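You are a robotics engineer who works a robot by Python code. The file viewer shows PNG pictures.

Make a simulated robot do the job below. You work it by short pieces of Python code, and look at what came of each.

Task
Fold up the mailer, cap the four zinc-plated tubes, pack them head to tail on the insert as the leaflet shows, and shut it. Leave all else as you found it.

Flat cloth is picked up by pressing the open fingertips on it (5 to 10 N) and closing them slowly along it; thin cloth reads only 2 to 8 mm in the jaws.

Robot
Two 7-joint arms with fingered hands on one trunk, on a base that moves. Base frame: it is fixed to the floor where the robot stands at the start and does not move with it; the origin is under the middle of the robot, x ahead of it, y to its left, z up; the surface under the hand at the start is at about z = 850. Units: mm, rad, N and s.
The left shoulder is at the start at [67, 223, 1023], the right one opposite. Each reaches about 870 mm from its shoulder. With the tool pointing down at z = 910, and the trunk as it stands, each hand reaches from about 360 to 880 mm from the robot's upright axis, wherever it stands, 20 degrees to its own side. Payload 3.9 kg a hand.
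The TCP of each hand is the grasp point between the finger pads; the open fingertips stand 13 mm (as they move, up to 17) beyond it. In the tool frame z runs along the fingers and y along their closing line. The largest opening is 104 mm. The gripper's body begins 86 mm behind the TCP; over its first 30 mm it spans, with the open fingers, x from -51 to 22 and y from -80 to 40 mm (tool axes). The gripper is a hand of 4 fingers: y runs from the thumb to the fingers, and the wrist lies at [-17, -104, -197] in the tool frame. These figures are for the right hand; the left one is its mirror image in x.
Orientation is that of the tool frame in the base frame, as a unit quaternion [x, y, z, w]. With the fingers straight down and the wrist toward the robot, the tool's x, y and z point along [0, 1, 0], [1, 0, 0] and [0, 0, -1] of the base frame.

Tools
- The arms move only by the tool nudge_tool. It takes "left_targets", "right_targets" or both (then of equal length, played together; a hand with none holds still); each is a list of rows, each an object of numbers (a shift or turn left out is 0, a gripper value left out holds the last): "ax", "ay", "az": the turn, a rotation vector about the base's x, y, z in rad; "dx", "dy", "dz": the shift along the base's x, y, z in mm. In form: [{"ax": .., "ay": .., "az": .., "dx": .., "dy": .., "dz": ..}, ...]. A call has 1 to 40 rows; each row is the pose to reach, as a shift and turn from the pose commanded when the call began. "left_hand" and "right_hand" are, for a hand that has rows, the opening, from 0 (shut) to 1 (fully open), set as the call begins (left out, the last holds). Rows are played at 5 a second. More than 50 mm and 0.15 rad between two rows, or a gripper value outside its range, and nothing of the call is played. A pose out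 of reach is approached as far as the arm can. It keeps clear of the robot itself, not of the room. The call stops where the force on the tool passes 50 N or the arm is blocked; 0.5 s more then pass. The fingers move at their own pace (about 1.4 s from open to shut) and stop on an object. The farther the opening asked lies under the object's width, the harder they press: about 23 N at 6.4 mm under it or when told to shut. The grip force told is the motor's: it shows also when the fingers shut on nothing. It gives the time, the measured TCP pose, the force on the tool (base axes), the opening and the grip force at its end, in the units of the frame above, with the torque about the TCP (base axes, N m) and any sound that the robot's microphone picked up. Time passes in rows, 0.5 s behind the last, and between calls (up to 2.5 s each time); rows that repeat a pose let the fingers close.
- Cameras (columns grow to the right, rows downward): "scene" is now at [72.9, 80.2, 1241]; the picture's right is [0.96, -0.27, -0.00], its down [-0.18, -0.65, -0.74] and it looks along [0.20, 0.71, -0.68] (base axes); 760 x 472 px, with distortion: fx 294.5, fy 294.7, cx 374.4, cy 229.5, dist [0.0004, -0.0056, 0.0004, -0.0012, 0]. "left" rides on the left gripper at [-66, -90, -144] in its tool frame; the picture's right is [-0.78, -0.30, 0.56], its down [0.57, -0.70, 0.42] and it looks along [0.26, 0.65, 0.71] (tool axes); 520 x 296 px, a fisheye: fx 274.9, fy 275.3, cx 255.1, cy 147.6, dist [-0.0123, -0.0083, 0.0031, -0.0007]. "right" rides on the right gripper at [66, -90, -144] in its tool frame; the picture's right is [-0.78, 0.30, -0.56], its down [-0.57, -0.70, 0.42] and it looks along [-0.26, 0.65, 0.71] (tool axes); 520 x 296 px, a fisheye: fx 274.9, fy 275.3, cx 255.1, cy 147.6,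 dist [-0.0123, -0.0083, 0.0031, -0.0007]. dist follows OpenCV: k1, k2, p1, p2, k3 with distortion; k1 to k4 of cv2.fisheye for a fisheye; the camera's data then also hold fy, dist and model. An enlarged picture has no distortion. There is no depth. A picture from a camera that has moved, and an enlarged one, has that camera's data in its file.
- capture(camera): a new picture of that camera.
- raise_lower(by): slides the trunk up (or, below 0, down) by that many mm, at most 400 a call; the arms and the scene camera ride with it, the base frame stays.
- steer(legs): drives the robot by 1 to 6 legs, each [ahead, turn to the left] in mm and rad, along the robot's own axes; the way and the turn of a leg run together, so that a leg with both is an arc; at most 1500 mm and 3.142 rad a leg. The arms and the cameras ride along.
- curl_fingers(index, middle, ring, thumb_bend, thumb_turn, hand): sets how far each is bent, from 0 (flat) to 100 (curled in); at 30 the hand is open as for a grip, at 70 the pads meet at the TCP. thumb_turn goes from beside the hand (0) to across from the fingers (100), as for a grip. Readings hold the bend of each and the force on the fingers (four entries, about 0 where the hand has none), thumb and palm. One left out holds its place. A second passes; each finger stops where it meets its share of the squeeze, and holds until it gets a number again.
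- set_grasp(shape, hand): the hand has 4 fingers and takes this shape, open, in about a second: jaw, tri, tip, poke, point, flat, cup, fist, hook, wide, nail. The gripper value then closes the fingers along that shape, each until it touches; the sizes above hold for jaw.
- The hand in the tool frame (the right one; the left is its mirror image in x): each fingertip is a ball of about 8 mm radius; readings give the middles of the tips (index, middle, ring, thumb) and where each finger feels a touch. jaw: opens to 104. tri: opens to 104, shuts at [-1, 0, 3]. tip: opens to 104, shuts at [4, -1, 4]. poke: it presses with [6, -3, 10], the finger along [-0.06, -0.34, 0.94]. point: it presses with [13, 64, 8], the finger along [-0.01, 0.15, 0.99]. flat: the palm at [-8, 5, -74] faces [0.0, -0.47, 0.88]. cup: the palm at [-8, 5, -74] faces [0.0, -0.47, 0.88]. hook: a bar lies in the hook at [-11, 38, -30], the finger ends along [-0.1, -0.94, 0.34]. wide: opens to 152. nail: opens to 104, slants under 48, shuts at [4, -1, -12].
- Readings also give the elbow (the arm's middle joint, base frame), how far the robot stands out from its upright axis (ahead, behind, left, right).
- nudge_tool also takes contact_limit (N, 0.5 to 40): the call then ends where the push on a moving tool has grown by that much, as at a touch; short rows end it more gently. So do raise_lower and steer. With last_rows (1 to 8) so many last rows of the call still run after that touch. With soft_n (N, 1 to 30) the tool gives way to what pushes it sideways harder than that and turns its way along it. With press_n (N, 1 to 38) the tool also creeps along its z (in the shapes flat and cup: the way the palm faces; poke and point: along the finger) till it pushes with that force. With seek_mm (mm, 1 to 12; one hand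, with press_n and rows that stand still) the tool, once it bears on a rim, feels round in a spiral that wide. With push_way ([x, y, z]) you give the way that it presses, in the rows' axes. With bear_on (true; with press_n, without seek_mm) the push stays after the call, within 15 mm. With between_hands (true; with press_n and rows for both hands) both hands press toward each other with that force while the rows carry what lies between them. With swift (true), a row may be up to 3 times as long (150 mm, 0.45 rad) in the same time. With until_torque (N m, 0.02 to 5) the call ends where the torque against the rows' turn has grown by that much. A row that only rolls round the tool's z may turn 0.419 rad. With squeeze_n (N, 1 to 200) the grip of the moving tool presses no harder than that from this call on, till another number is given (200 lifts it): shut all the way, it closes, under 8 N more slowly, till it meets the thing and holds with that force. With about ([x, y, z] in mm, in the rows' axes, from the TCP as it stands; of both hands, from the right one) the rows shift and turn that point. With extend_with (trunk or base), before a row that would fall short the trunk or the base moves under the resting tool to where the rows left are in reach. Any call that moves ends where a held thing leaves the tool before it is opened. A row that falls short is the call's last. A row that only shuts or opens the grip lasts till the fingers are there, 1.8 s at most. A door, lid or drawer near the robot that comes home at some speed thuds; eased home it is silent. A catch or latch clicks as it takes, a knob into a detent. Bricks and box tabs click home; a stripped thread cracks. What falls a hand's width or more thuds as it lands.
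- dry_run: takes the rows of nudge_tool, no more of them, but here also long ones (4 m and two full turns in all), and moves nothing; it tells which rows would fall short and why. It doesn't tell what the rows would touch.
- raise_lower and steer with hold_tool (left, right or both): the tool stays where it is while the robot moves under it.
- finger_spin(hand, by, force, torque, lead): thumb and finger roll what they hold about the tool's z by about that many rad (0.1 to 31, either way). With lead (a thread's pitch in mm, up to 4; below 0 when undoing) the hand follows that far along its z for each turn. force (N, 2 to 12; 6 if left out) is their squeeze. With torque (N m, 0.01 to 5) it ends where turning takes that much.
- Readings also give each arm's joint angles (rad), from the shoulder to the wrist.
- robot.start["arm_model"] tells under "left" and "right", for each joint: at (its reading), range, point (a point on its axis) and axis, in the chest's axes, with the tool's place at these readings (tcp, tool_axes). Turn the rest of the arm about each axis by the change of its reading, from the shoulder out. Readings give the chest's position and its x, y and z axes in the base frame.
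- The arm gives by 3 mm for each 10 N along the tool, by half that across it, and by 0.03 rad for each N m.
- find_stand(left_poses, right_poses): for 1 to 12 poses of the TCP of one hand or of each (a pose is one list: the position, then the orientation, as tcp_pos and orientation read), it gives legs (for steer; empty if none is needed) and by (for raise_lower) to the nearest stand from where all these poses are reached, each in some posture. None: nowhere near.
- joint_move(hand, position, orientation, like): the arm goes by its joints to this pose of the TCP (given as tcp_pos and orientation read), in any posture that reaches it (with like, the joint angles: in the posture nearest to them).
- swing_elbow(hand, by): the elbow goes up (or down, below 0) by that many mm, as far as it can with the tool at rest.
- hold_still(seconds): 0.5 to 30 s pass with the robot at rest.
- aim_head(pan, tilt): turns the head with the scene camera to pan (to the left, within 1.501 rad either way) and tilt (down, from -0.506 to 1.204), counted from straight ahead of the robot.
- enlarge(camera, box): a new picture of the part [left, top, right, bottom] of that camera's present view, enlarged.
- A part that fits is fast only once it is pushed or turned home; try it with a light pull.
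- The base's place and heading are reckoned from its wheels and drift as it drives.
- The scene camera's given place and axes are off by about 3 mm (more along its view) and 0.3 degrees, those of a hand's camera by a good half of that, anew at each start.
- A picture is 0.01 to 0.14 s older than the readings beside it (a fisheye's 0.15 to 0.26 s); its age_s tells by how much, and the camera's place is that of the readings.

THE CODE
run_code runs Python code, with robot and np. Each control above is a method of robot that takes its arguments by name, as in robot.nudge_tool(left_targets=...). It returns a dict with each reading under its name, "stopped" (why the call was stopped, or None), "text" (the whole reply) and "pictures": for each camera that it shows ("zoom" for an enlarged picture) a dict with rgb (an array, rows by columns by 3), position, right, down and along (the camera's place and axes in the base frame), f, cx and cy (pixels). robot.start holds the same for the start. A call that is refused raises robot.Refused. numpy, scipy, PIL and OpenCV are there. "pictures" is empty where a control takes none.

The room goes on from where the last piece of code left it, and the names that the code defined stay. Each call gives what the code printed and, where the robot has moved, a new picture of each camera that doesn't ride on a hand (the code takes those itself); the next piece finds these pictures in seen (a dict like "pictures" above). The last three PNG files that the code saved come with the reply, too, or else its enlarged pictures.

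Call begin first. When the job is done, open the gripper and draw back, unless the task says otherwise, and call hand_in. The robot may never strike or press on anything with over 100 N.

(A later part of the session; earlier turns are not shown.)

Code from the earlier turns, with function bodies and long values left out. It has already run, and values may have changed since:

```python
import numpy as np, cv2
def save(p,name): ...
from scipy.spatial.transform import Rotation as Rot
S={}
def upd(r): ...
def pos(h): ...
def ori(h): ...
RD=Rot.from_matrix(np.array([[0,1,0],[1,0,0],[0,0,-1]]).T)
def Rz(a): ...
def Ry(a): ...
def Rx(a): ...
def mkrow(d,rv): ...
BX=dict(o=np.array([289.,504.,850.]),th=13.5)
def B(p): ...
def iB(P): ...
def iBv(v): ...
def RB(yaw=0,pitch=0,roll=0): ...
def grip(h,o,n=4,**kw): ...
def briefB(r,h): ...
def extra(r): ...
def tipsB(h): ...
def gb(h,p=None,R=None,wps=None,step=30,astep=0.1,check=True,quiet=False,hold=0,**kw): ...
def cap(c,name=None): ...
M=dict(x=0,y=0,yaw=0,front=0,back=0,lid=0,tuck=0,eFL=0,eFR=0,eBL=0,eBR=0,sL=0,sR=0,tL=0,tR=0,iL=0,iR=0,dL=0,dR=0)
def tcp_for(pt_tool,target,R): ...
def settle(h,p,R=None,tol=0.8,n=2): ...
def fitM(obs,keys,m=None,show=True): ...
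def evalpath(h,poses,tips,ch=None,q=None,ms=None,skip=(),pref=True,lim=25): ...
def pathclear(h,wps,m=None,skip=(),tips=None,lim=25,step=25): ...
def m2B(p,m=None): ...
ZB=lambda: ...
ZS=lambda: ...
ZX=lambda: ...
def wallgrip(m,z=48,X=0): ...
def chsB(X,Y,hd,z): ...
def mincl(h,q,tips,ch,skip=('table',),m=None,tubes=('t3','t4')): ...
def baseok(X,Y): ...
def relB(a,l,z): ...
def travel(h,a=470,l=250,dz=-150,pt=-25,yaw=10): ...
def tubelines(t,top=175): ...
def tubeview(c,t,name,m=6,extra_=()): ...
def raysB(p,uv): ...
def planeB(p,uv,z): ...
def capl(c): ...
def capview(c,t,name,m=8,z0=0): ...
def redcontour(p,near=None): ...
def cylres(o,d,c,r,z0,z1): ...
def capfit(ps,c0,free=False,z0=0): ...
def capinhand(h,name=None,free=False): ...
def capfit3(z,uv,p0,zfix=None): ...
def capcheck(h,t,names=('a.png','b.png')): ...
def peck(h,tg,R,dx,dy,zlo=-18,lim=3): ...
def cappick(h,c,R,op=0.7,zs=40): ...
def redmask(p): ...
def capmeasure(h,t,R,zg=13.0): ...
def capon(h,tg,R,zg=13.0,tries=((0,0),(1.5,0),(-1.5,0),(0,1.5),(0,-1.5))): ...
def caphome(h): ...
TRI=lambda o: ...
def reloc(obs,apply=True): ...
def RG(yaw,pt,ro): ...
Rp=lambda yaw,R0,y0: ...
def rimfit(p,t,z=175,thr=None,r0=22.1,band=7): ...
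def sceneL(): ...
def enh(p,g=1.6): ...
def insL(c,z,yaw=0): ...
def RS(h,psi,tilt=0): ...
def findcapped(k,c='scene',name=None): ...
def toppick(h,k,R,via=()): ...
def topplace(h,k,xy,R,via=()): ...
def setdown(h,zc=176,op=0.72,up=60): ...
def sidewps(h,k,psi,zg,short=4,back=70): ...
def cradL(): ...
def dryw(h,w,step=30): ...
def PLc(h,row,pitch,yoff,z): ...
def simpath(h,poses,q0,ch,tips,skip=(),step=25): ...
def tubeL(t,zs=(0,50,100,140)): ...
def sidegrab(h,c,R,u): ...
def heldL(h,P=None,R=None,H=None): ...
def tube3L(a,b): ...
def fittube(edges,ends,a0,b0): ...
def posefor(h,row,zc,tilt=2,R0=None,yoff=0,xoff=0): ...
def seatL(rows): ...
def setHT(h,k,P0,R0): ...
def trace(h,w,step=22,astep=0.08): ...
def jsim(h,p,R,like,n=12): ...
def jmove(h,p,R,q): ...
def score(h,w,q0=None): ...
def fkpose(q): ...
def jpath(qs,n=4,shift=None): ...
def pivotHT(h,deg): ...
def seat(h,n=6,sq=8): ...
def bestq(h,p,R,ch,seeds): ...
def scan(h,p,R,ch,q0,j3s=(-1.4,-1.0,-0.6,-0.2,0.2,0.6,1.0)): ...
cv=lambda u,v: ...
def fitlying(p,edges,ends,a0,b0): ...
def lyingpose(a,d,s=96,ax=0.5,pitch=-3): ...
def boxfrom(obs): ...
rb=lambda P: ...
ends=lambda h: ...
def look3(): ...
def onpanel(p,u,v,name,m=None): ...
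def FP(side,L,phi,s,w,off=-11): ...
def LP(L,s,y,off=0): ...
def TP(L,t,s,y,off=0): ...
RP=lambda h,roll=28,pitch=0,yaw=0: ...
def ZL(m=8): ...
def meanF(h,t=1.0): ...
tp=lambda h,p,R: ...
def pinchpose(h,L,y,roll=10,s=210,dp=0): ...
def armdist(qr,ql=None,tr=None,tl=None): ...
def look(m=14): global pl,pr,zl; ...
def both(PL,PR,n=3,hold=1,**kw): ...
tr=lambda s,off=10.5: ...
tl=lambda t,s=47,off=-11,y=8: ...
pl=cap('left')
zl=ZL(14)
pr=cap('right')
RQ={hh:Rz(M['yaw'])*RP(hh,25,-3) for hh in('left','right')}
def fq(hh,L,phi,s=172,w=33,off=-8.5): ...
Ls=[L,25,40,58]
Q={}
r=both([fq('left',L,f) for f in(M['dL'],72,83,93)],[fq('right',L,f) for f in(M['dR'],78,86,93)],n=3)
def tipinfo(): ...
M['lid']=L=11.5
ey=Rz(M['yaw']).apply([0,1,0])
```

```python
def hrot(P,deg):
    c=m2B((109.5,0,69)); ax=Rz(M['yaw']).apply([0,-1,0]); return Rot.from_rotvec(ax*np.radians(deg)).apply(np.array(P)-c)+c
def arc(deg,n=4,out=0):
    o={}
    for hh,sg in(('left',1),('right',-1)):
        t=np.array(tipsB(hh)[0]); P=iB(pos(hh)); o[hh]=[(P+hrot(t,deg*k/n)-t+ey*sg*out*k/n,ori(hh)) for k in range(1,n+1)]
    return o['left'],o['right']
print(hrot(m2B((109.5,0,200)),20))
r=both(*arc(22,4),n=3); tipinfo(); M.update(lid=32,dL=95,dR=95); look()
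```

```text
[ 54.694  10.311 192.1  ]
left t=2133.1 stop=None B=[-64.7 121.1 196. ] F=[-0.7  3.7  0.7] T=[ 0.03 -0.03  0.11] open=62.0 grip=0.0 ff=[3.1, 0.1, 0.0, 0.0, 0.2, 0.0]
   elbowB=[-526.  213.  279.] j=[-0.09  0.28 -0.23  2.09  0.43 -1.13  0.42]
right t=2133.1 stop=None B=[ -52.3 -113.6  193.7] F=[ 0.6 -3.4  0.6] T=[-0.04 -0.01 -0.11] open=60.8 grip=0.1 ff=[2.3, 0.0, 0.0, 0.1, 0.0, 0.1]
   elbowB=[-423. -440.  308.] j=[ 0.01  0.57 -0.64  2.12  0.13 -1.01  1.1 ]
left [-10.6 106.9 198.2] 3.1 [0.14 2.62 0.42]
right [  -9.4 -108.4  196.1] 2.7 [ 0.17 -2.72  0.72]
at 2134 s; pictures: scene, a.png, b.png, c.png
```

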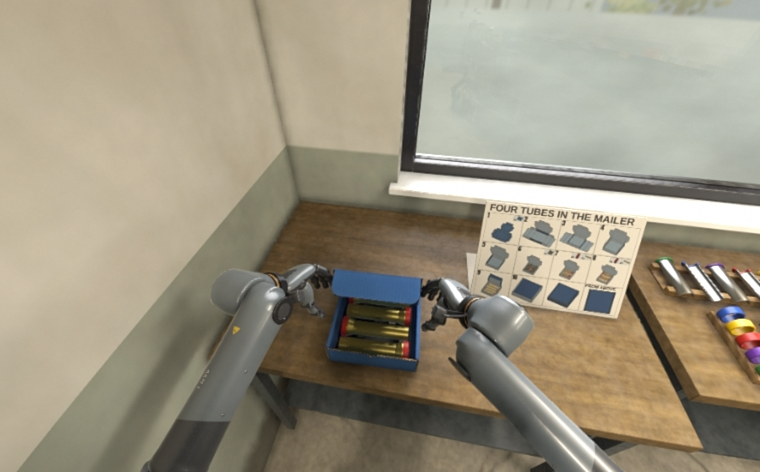

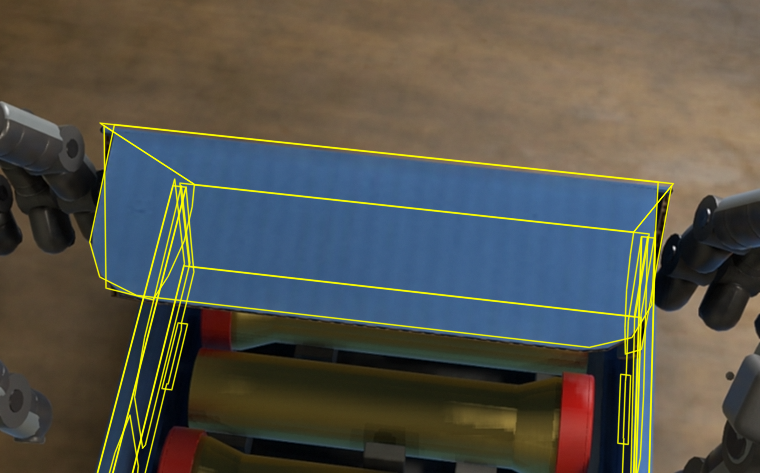

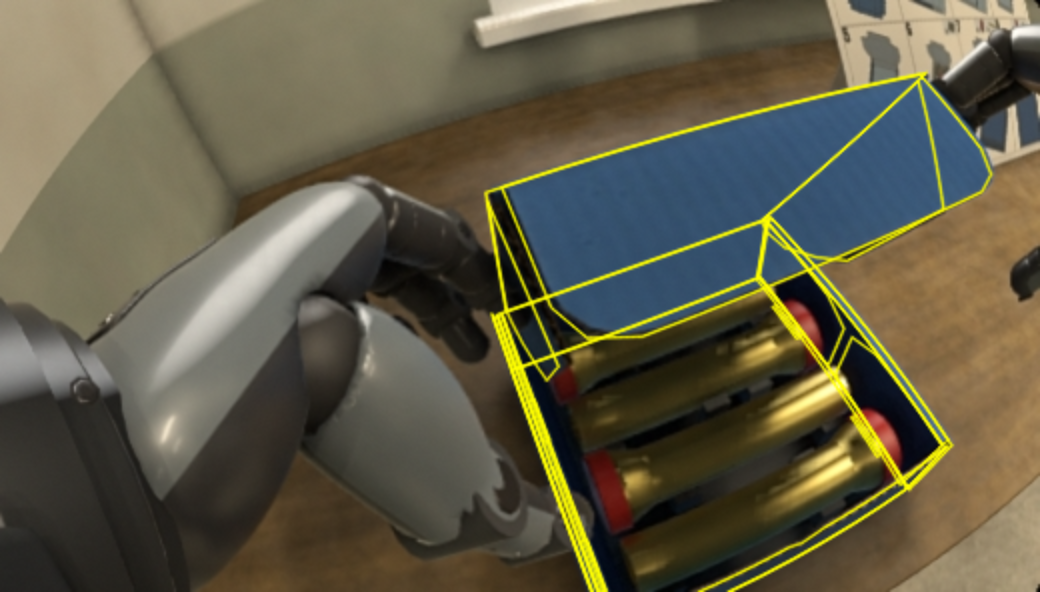

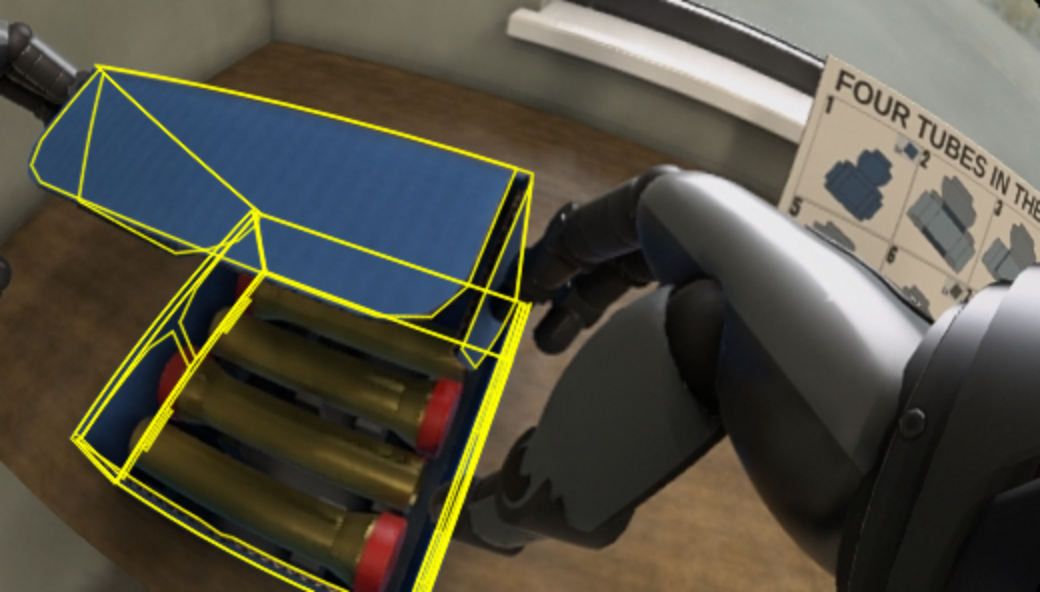

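```python
def arc(deg,n=4,yl=110.3,yr=-109.6):
    o={}
    for hh,y in(('left',yl),('right',yr)):
        t=np.array(tipsB(hh)[0]); P=iB(pos(hh)); dy=y-rb(t)[1]; o[hh]=[(P+hrot(t,deg*k/n)-t+ey*dy*min(1,2*k/n),ori(hh)) for k in range(1,n+1)]
    return o['left'],o['right']
r=both(*arc(23,4),n=3); tipinfo(); M.update(lid=54,dL=94,dR=94); look()
```

```text
left t=2137.2 stop=None B=[-106.4  119.9  138.4] F=[ 0.9 -0.2 -0.8] T=[-0.02 -0.02  0.03] open=62.4 grip=0.0 ff=[0.1, 0.0, 0.1, 0.0, 0.0, 0.0]
   elbowB=[-579.  204.  283.] j=[-0.26  0.28 -0.26  2.08  0.42 -0.97  0.34]
right t=2137.2 stop=None B=[ -92.8 -116.8  135.6] F=[ 0.1  0.6 -0.5] T=[-0.01  0.02  0.02] open=61.7 grip=0.0 ff=[0.0, 0.1, 0.0, 0.0, 0.0, 0.0]
   elbowB=[-470. -437.  303.] j=[-0.14  0.54 -0.68  2.06 -0.02 -0.85  1.11]
left [-52.6 108.2 140.9] 0.1 [-0.11  0.06 -0.58]
right [ -50.  -109.   137.9] 0.0 [-0.08 -0.15 -0.34]
at 2138 s; pictures: scene, a.png, b.png, c.png
```

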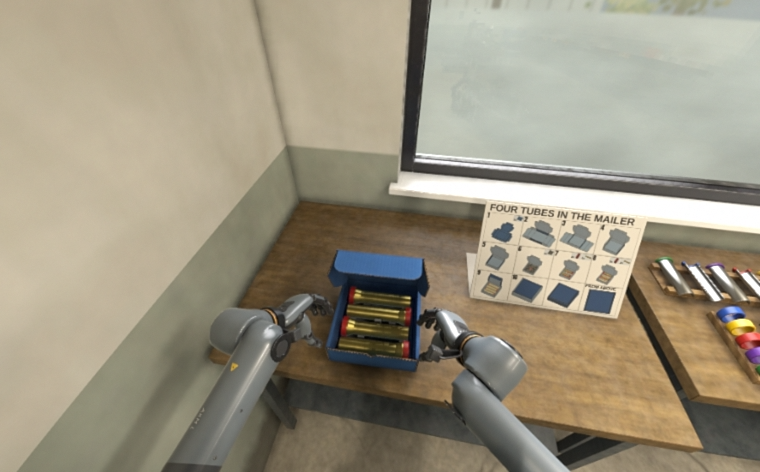

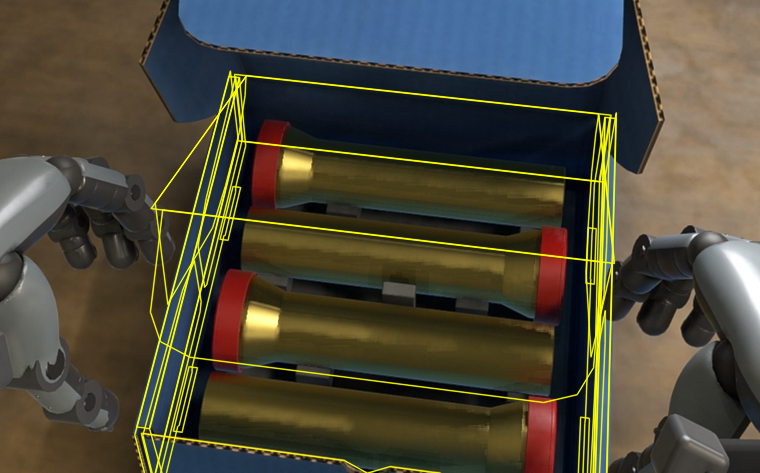

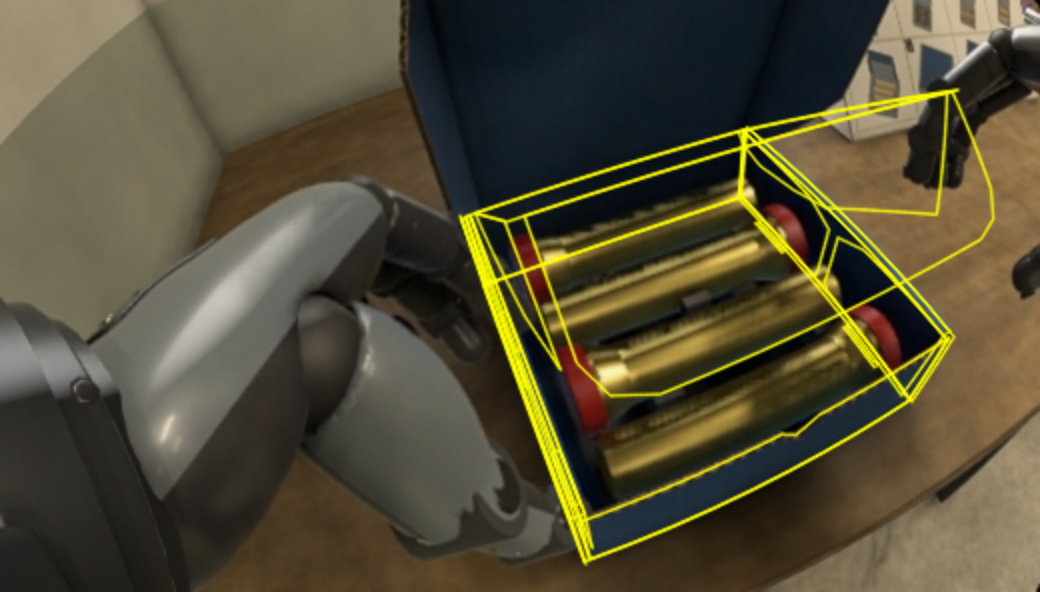

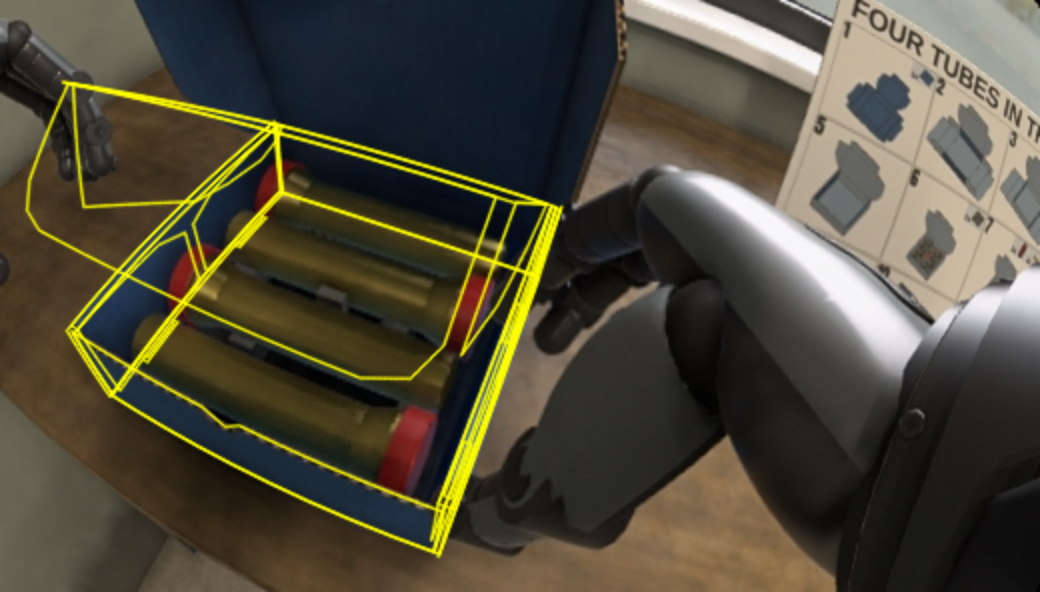

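```python
pl_,pr_=iB(pos('left')),iB(pos('right'))
both([(pl_+ey*45+[0,0,20],ori('left')),(pl_+ey*65+[70,0,110],ori('left'))],[(pr_-ey*45+[0,0,20],ori('right')),(pr_-ey*65+[70,0,110],ori('right'))],n=5)
M.update(lid=20,dL=66,dR=72); look()
```

```text
left t=2141.0 stop=None B=[-42.2 186.1 247.1] F=[0.4 0.1 0.4] T=[-0.02 -0.04  0.01] open=62.4 grip=0.0 ff=[0.0, 0.1, 0.0, 0.1, 0.0, 0.0]
   elbowB=[-489.  265.  298.] j=[ 0.03  0.44 -0.07  2.08  0.66 -1.23  0.41]
right t=2141.0 stop=None B=[ -21.5 -182.6  249.2] F=[0.1 0.4 1. ] T=[-0.01 -0.02  0.01] open=61.7 grip=0.2 ff=[0.0, 0.0, 0.0, 0.0, 0.1, 0.0]
   elbowB=[-400. -496.  348.] j=[ 0.06  0.8  -0.46  2.21  0.44 -1.02  1.06]
at 2141 s; pictures: scene, a.png, b.png, c.png
```

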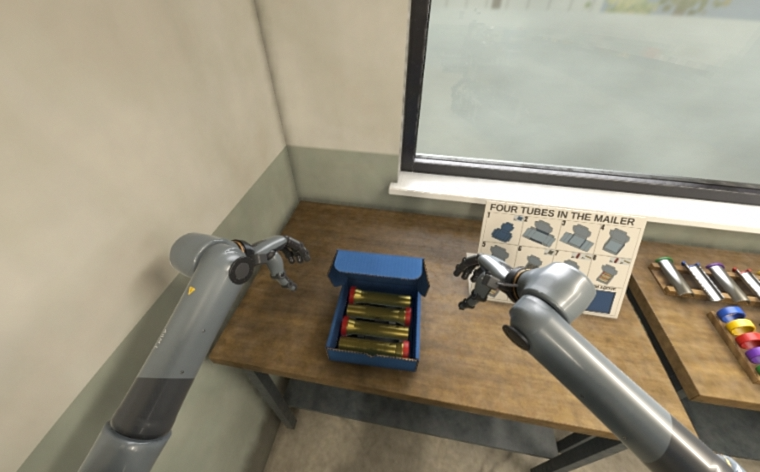

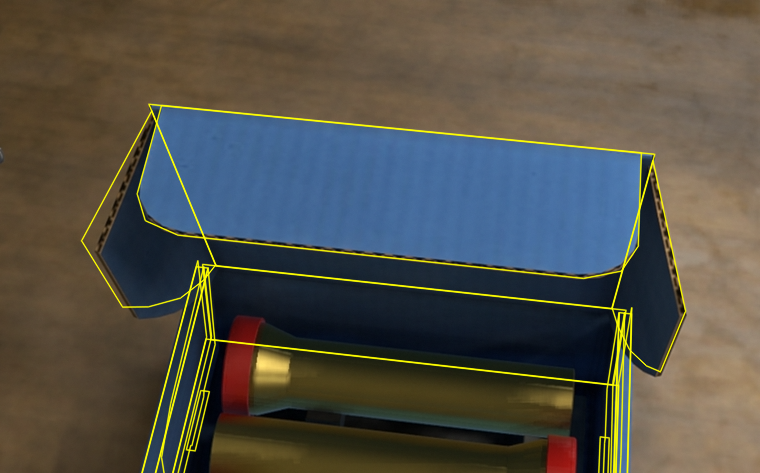

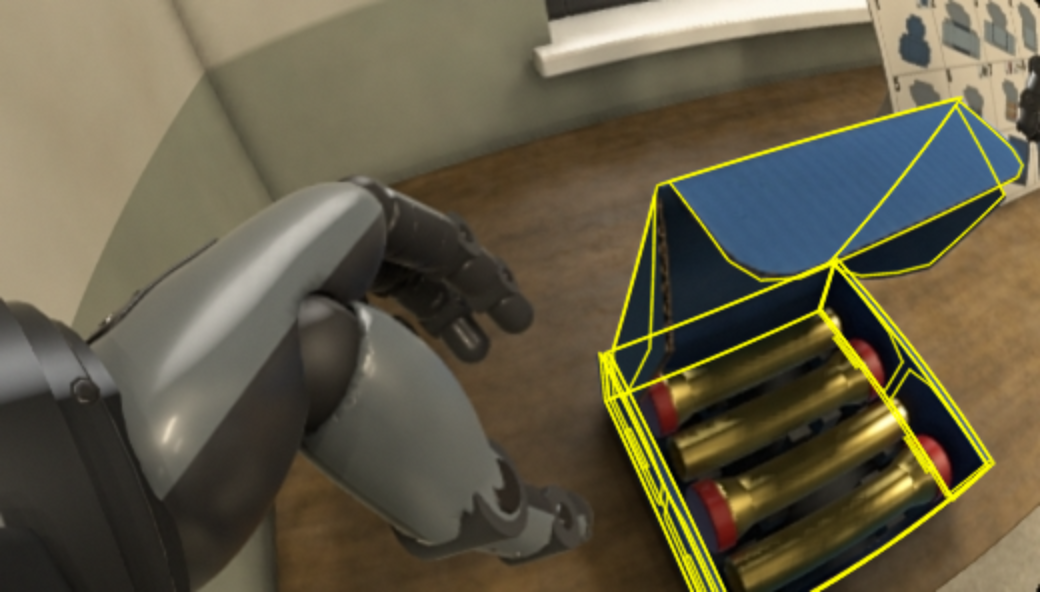

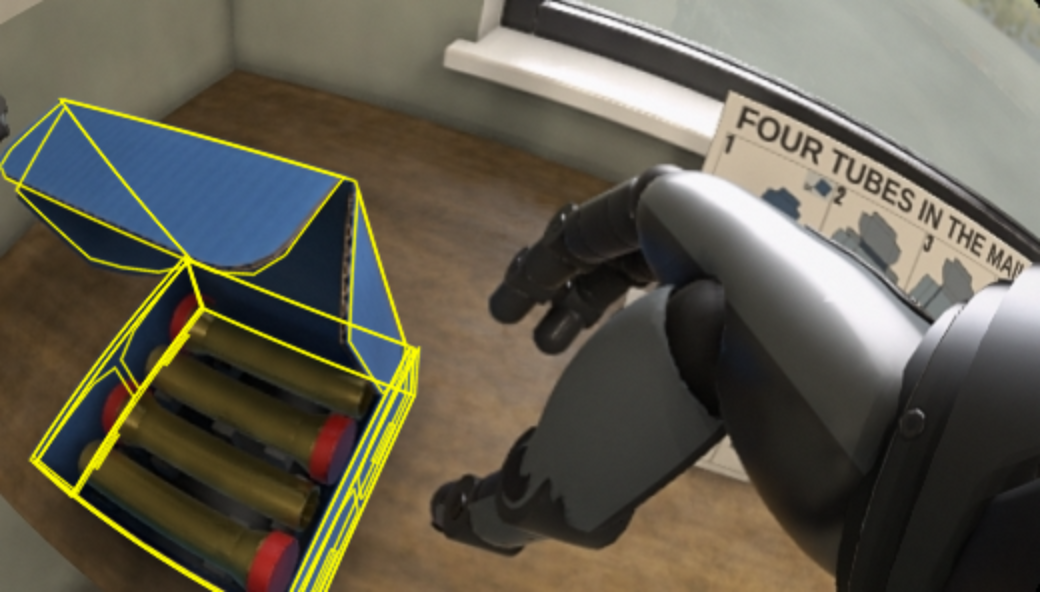

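```python
fitM([(zl,'dL',5,98,252),(zl,'dL',4,135,317),(zl,'dR',5,682,316),(zl,'dR',4,657,376),(zl,'lid',1,150,106),(zl,'lid',2,654,154),(pl,'dL',5,668/2,345/2),(pr,'dR',5,346/2,340/2)],['lid','dL','dR'])
for hh in('left','right'): grip(hh,0.28,n=5); print(S[hh+'_fingertips'])
TT={hh:np.array(S[hh+'_fingertips']) for hh in('left','right')}
def lidco(P,L):
    q=Rz(-M['yaw']).apply(np.array(P)-[M['x'],M['y'],0])-[109.5,0,69]; a=np.radians(L)
    return np.array([q@[-np.sin(a),0,np.cos(a)],q@[-np.cos(a),0,-np.sin(a)],q[1]]).round(1)
def cg(hh,L,phi=93,s=168,gap=0,out=0,yaw=22,roll=24,pit=None):
    sg=1 if hh=='right' else -1; pit=-(12+0.3*(L-20)) if pit is None else pit
    R=RB(M['yaw'],pit,0)*Rot.identity(); Rl_=Rz(BX['th']+M['yaw'])*Ry(pit)*Rz(sg*yaw)*Rx(sg*roll)*RD
    side='R' if hh=='right' else 'L'
    f=lambda w_:lidco(FP(side,L,phi,s,w_,-8.5)+iBv(Rl_.apply(TT[hh][0]-TT[hh][3])),L)[1]+9+gap
    w_=30.
    for i in range(4): w_-=f(w_)/max(0.3,(f(w_+2)-f(w_))/2)
    th=FP(side,L,phi,s,w_,-8.5)-ey*sg*out
    return tcp_for(TT[hh][3],th,Rl_),Rl_
L=M['lid']; Ls=[L,30,42,55,62]; Q={}
for hh in('left','right'):
    for l in Ls:
        p,R=cg(hh,l); print(hh,l,[lidco(p+iBv(R.apply(t)),l).tolist() for t in TT[hh][[0,1,3]]])
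    Q[hh]=evalpath(hh,[cg(hh,L,gap=6,out=30)]+[cg(hh,l) for l in Ls],TT[hh].tolist(),q=S[hh+'_joint angles'],ms=[M]+[dict(M,lid=l,dL=93,dR=93) for l in Ls],lim=30,pref=False)
print([armdist(a_,b_) for a_,b_ in zip(Q['right'],Q['left'])])
```

```text
{'lid': 20.3, 'dL': 74.0, 'dR': 73.3} res [-0.8 -1.   1.7 -1.6 -0.4 -2.2 -0.1 -2.9 -2.1  0.3  0.1  2.4  0.7  2.3 -0.8  1.2]
[[-8.1, 23.1, 3.6], [10.9, 21.5, 4.0], [31.2, 22.2, 0.1], [-0.1, -23.5, 3.4]]
[[9.4, 21.5, 4.3], [-11.2, 21.6, 5.1], [-31.4, 23.6, 1.4], [-0.5, -23.0, 3.3]]
left 20.3 [[165.3, -9.0, 85.9], [156.5, -12.7, 102.4], [168.0, 31.5, 110.2]]
left 30 [[160.5, -9.0, 85.9], [151.4, -11.6, 102.4], [168.0, 30.9, 110.2]]
left 42 [[154.8, -9.0, 86.0], [145.4, -10.4, 102.5], [168.0, 29.3, 110.3]]
left 55 [[148.9, -9.0, 86.1], [139.4, -8.9, 102.6], [168.0, 26.7, 110.4]]
left 62 [[145.9, -9.0, 86.2], [136.4, -8.0, 102.7], [168.0, 25.0, 110.5]]
0 e 0.0 mg 0.77 4 [ 0.3  0.5 -0.2  1.7  1.  -1.1 -0. ] el [-418.  276.  321.] [(10, 'dL', 'index_t'), (10, 'lid', 'index_t')]
1 e 0.0 mg 0.73 4 [ 0.3  0.5 -0.3  1.8  0.9 -1.1  0. ] el [-420.  265.  314.] [(-2, 'dL', 'thumb_t'), (-1, 'lid', 'index_t'), (19, 'tuck', 'thumb')]
2 e 0.0 mg 0.65 4 [ 0.2  0.5 -0.3  1.9  0.8 -1.  -0. ] el [-453.  264.  304.] [(-2, 'dL', 'thumb_t'), (-1, 'lid', 'index_t'), (19, 'tuck', 'thumb')]
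3 e 0.0 mg 0.6 4 [ 0.   0.4 -0.3  1.9  0.8 -0.9 -0.1] el [-489.  259.  296.] [(-2, 'dL', 'thumb_t'), (-1, 'lid', 'index_t'), (19, 'tuck', 'thumb')]
4 e 0.0 mg 0.59 4 [-0.1  0.4 -0.3  1.9  0.8 -0.8 -0.2] el [-520.  254.  292.] [(-2, 'dL', 'thumb_t'), (-1, 'lid', 'middle_t'), (19, 'tuck', 'thumb')]
5 e 0.0 mg 0.61 4 [-0.1  0.4 -0.3  1.9  0.9 -0.7 -0.3] el [-532.  251.  291.] [(-2, 'dL', 'thumb_t'), (-2, 'lid', 'middle_t'), (19, 'tuck', 'thumb')]
right 20.3 [[165.7, -9.0, -84.9], [155.7, -14.6, -102.0], [168.0, 28.8, -110.3]]
right 30 [[161.2, -9.0, -84.9], [150.6, -13.5, -102.0], [168.0, 28.2, -110.3]]
right 42 [[155.9, -9.0, -85.0], [144.7, -11.9, -102.1], [168.0, 26.8, -110.4]]
right 55 [[150.4, -9.0, -85.1], [138.9, -10.0, -102.2], [168.0, 24.5, -110.5]]
right 62 [[147.6, -9.0, -85.2], [136.1, -9.1, -102.3], [168.0, 22.8, -110.6]]
0 e 0.0 mg 0.64 4 [ 0.4  0.8 -0.7  1.9  0.7 -0.7  0.6] el [-315. -475.  374.] [(9, 'dR', 'index_t'), (9, 'lid', 'index_t')]
1 e 0.0 mg 0.65 4 [ 0.4  0.7 -0.7  1.9  0.6 -0.8  0.7] el [-311. -458.  362.] [(-3, 'dR', 'thumb_t'), (-1, 'lid', 'index_t'), (19, 'tuck', 'thumb')]
2 e 0.0 mg 0.59 4 [ 0.3  0.7 -0.7  1.9  0.5 -0.7  0.7] el [-338. -463.  349.] [(-3, 'dR', 'thumb_t'), (-1, 'lid', 'index_t'), (18, 'tuck', 'thumb')]
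3 e 0.0 mg 0.57 4 [ 0.2  0.7 -0.7  1.9  0.3 -0.6  0.7] el [-373. -464.  332.] [(-3, 'dR', 'thumb_t'), (-1, 'lid', 'index_t'), (18, 'tuck', 'thumb')]
4 e 0.0 mg 0.6 4 [ 0.1  0.6 -0.7  1.9  0.2 -0.5  0.7] el [-408. -456.  316.] [(-3, 'dR', 'thumb_t'), (-1, 'lid', 'index_t'), (19, 'tuck', 'thumb')]
5 e 0.0 mg 0.63 4 [ 0.   0.6 -0.7  1.9  0.1 -0.4  0.7] el [-426. -448.  308.] [(-3, 'dR', 'thumb_t'), (-1, 'lid', 'index_t'), (19, 'tuck', 'thumb')]
[(214, 'index_t', 'index_t'), (153, 'index_t', 'index_t'), (153, 'index_t', 'index_t'), (153, 'index_t', 'index_t'), (154, 'index_t', 'index_t'), (154, 'index_t', 'index_t')]
at 2145 s; pictures: scene
```

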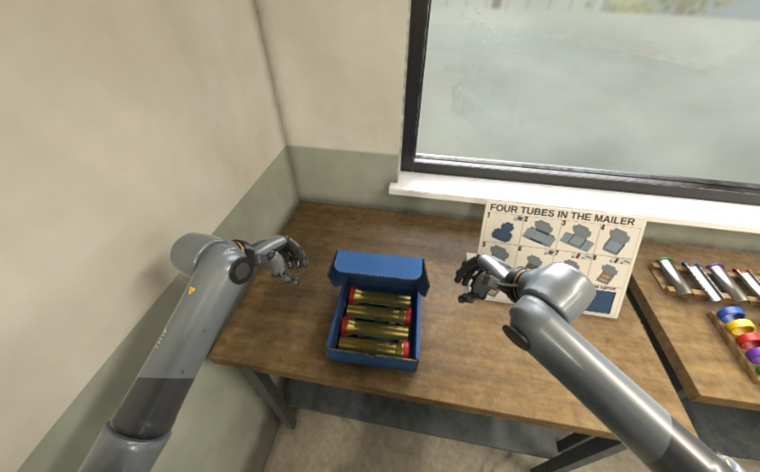

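```python
for hh in('left','right'): grip(hh,0.33,n=4)
TT={hh:np.array(S[hh+'_fingertips']) for hh in('left','right')}
_cg=cg
cg2=lambda hh,L,**k:_cg(hh,L,pit=-(9+0.2*(L-20)),**k)
for hh in('left','right'):
    p,R=cg2(hh,L,gap=8,out=38); w=[(p+ey*(25 if hh=='left' else -25)+[0,0,15],R),(p,R)]; pathclear(hh,w,M,lim=60); gb(hh,wps=w,step=14,astep=0.07,hold=1,quiet=True); settle(hh,p,R,tol=1)
r=both([cg2('left',L,gap=6,out=15),cg2('left',L,gap=3,out=2.5)],[cg2('right',L,gap=6,out=15),cg2('right',L,gap=3,out=2.5)],n=5,hold=2)
def cinfo(L):
    for hh in('left','right'):
        T=tipsB(hh); print(hh,'idx',lidco(T[0],L),'thumb',lidco(T[3],L),S[hh+'_finger forces'],meanF(hh,0.5))
cinfo(L); M.update(dL=90,dR=90); look()
```

```text
path left margin 0.5 err 0.0 q [ 0.3  0.5 -0.2  1.7  1.  -1.1 -0. ] [(15, 'dL', 'index_t'), (15, 'lid', 'index_t'), (44, 'tuck', 'index_t')]
left settled [ 32.5 151.1 223.7]
  path right margin 0.36 err 0.0 q [ 0.4  0.8 -0.6  1.9  0.8 -0.8  0.6] [(15, 'dR', 'index_t'), (15, 'lid', 'index_t'), (44, 'tuck', 'index_t')]
right settled [  49.6 -129.8  225.3]
left t=2157.0 stop=None B=[ 30.6 111.5 222. ] F=[ 1.3  2.4 -0.7] T=[ 0.01 -0.03 -0.09] open=35.4 grip=0.1 ff=[0.0, 0.0, 0.1, 0.1, 2.2, 0.0]
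   elbowB=[-407.  260.  318.] j=[ 0.31  0.43 -0.24  1.74  0.87 -1.12  0.03]
right t=2157.0 stop=None B=[ 39.6 -95.4 222.4] F=[-0.3 -2.2 -0.9] T=[-0.03 -0.03  0.07] open=35.6 grip=0.1 ff=[0.1, 0.0, 0.0, 0.0, 1.9, 0.0]
   elbowB=[-308. -452.  358.] j=[ 0.41  0.7  -0.67  1.86  0.69 -0.82  0.62]
left idx [161.1 -13.   83.9] thumb [167.3  29.2 112.4] [0.0, 0.0, 0.1, 0.1, 2.2, 0.0] [ 1.3   2.64 -0.17]
right idx [163.3 -10.6 -86.5] thumb [ 169.4   32.7 -113.2] [0.0, 0.1, 0.1, 0.1, 2.0, 0.1] [-0.7  -2.04 -1.18]
at 2158 s; pictures: scene, a.png, b.png, c.png
```

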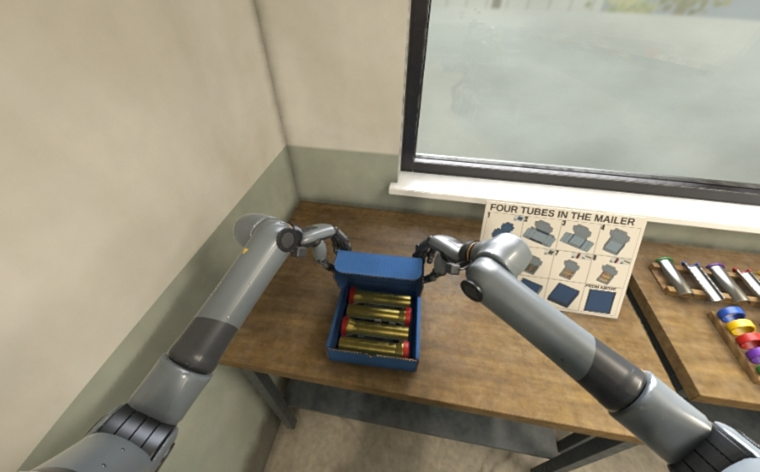

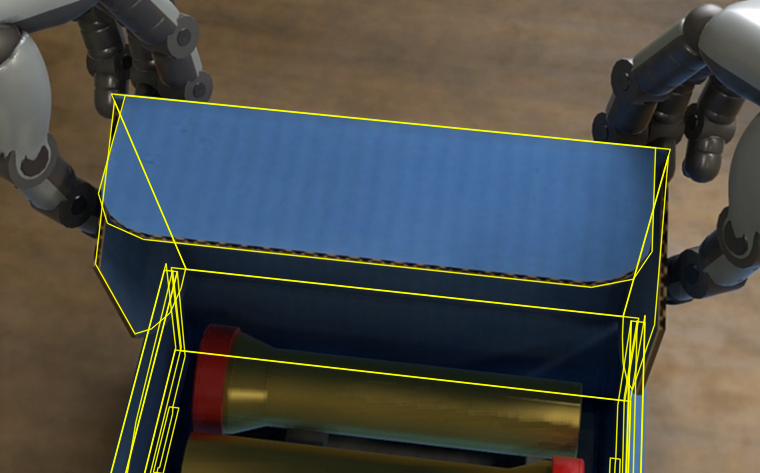

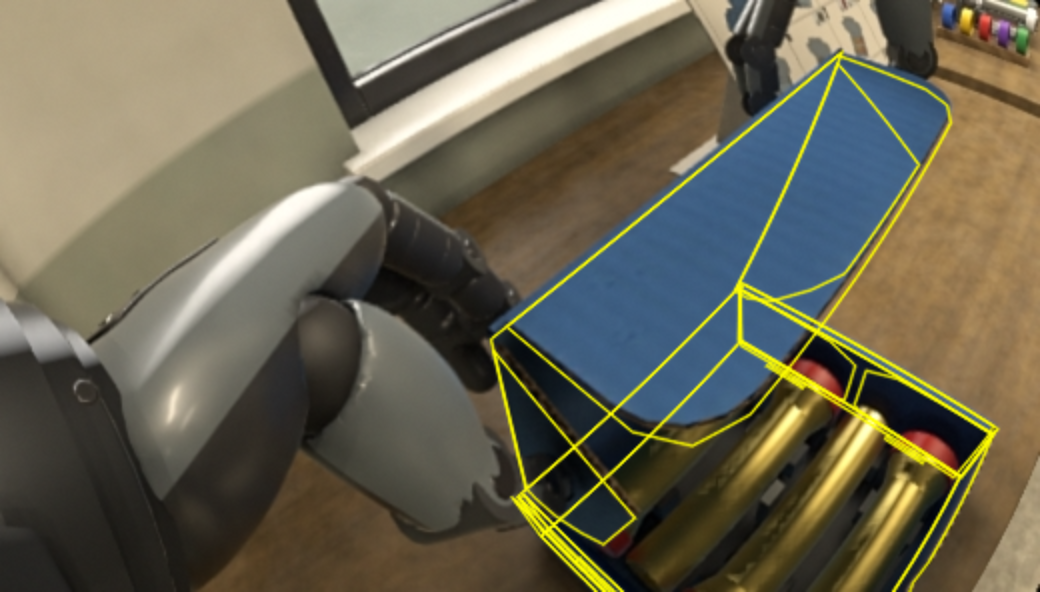

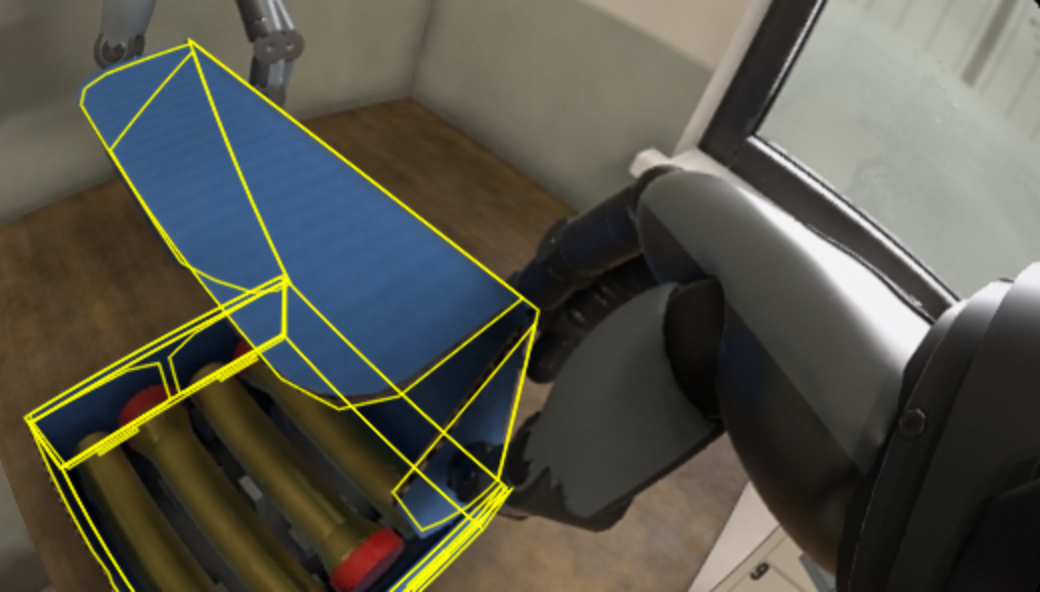

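```python
def cgo(L,outl=-0.2,outr=-0.9,gap=0,n=3,hold=2,**kw):
    r=upd(robot.nudge_tool(**{hh+'_targets':(lambda p,R,P0=pos(hh),R0=ori(hh):[mkrow((B(p)-P0)*t,(R*R0.inv()).as_rotvec()*t) for t in list(np.linspace(0,1,n+1)[1:])+[1]*hold])(*cg2(hh,L,gap=gap,out=o)) for hh,o in(('left',outl),('right',outr))},**kw)); extra(r); return r
cgo(L,gap=1); cinfo(L)
for l in (25,30,35,40,45):
    r=cgo(l); print('L',l); cinfo(l)
    if max(S['left_finger forces'][:3]+S['right_finger forces'][:3])>3.5: break
M.update(lid=l,dL=94,dR=94); look()
```

```text
left idx [160.2  -9.8  84.4] thumb [166.9  34.  111.9] [0.0, 0.0, 0.0, 0.0, 2.0, 0.0] [1.4  2.33 0.15]
right idx [161.8  -9.5 -83.1] thumb [ 168.1   33.8 -110.8] [0.1, 0.0, 0.1, 0.0, 2.4, 0.0] [-1.47 -2.49 -0.16]
L 25
left idx [159.7  -8.   81.3] thumb [169.6  35.7 108.5] [0.1, 0.0, 0.1, 0.0, 2.4, 0.1] [ 0.12  2.95 -0.31]
right idx [159.1  -9.1 -82.2] thumb [ 167.1   34.  -108.3] [0.1, 0.0, 0.1, 0.1, 2.6, 0.1] [ 0.7  -2.24 -0.35]
L 30
left idx [155.1  -9.7  82.1] thumb [168.3  33.2 108.3] [0.2, 0.0, 0.1, 0.0, 1.9, 0.0] [-0.63  2.05  0.01]
right idx [157.2 -11.  -81.5] thumb [ 168.    32.3 -108.6] [0.0, 0.0, 0.0, 0.1, 1.8, 0.1] [ 0.89 -1.48 -0.02]
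L 35
left idx [152.3  -7.6  83.6] thumb [167.1  34.1 110.6] [0.4, 0.0, 0.0, 0.1, 1.5, 0.0] [-0.41  0.98 -0.16]
right idx [154.2  -8.1 -82.1] thumb [ 168.2   34.4 -108.4] [0.3, 0.1, 0.0, 0.0, 2.5, 0.0] [-0.21 -2.75  1.58]
L 40
left idx [150.4  -8.8  83.4] thumb [168.1  31.6 110.6] [0.3, 0.1, 0.1, 0.0, 2.0, 0.0] [-1.15  1.94 -0.13]
right idx [150.5  -7.5 -81.9] thumb [ 167.3   33.6 -108.1] [1.8, 0.1, 0.0, 0.0, 2.3, 0.0] [-0.02 -1.43  2.18]
L 45
left idx [148.9 -10.6  83.9] thumb [169.5  28.3 111.2] [1.2, 0.0, 0.1, 0.0, 2.0, 0.0] [0.14 2.2  0.82]
right idx [147.5  -9.9 -83.6] thumb [ 167.2   29.1 -110.4] [1.1, 0.1, 0.0, 0.0, 1.7, 0.0] [-0.29 -0.95  0.82]
at 2173 s; pictures: scene, a.png, b.png, c.png
```

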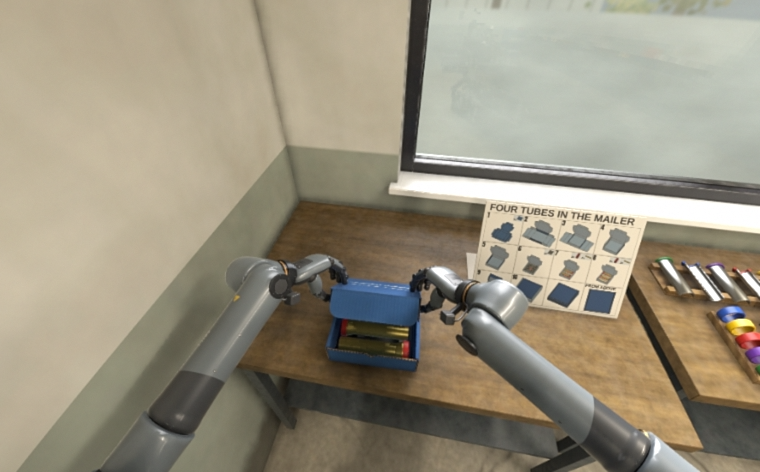

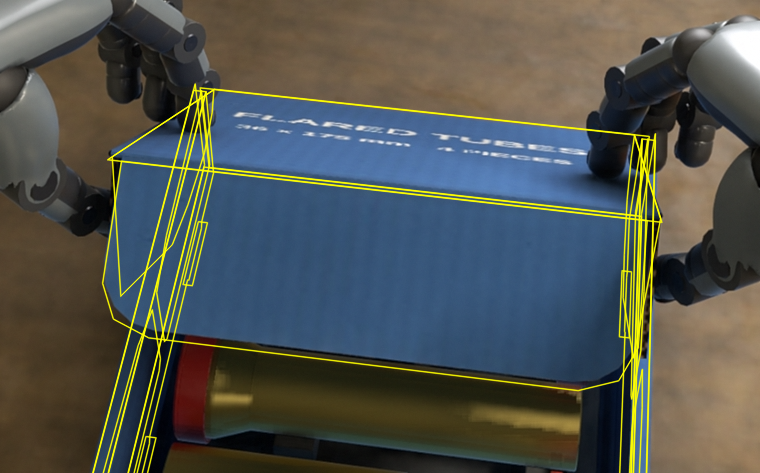

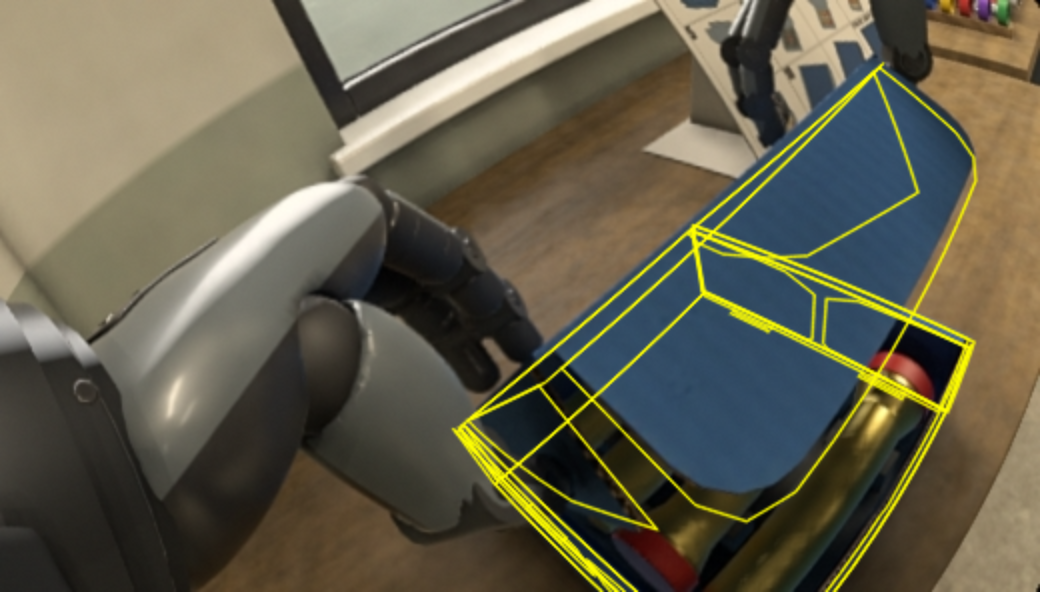

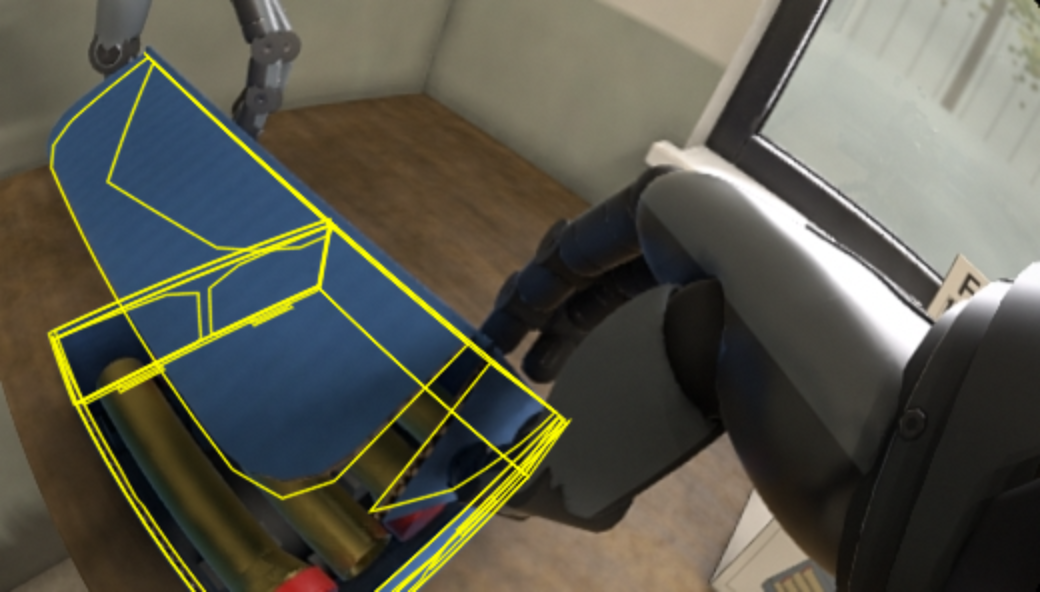

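```python
for l in (50,55,60,65):
    r=cgo(l,outl=0.3,outr=-0.2); print('L',l); cinfo(l)
    if max(S['left_finger forces'][:3]+S['right_finger forces'][:3])>3.5: break
print(S['left_joint angles'],S['right_joint angles'],iB(S['left_elbow']).round())
M.update(lid=l-1,dL=92,dR=92); zl=ZL(14); save(enh(zl),'a.png'); pl=cap('left'); save(cv2.resize(enh(pl),None,fx=2,fy=2),'b.png'); pr=cap('right'); save(cv2.resize(enh(pr),None,fx=2,fy=2),'c.png')
```

```text
L 50
left idx [144.1  -8.3  83.5] thumb [167.3  29.7 111.5] [1.7, 0.0, 0.1, 0.1, 2.1, 0.0] [-1.38  2.42  1.47]
right idx [144.4  -7.6 -84.9] thumb [ 165.4   28.1 -111.7] [1.4, 1.1, 0.0, 0.0, 2.7, 0.0] [ 0.26 -2.34  1.77]
L 55
left idx [141.5 -10.   83.2] thumb [167.3  27.  111.1] [1.1, 1.5, 0.0, 0.0, 2.6, 0.0] [-0.4   3.2   1.67]
right idx [143.4  -9.  -82. ] thumb [ 168.5   27.5 -110.6] [0.2, 1.4, 0.1, 0.0, 2.0, 0.0] [ 2.07 -2.1   0.27]
L 60
left idx [139.9 -10.8  83.5] thumb [167.1  24.1 110.8] [0.0, 2.3, 0.0, 0.0, 2.2, 0.1] [0.11 2.75 0.94]
right idx [140.1  -9.3 -82.5] thumb [ 168.6   25.5 -111.7] [0.1, 2.2, 0.1, 0.0, 2.0, 0.0] [ 0.28 -1.63  1.5 ]
L 65
left idx [138.   -8.9  85.2] thumb [168.1  24.2 112.9] [0.0, 0.9, 0.1, 0.0, 2.3, 0.0] [-0.13  2.37 -0.5 ]
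right idx [136.6  -8.8 -83.1] thumb [ 167.6   24.  -112. ] [0.1, 3.0, 0.0, 0.0, 1.7, 0.1] [ 0.26 -2.84  2.45]
[-0.042, 0.405, -0.278, 1.861, 0.843, -0.815, -0.215] [0.056, 0.599, -0.712, 1.869, 0.25, -0.538, 0.623] [-516.  248.  288.]
at 2182 s; pictures: scene, a.png, b.png, c.png
```

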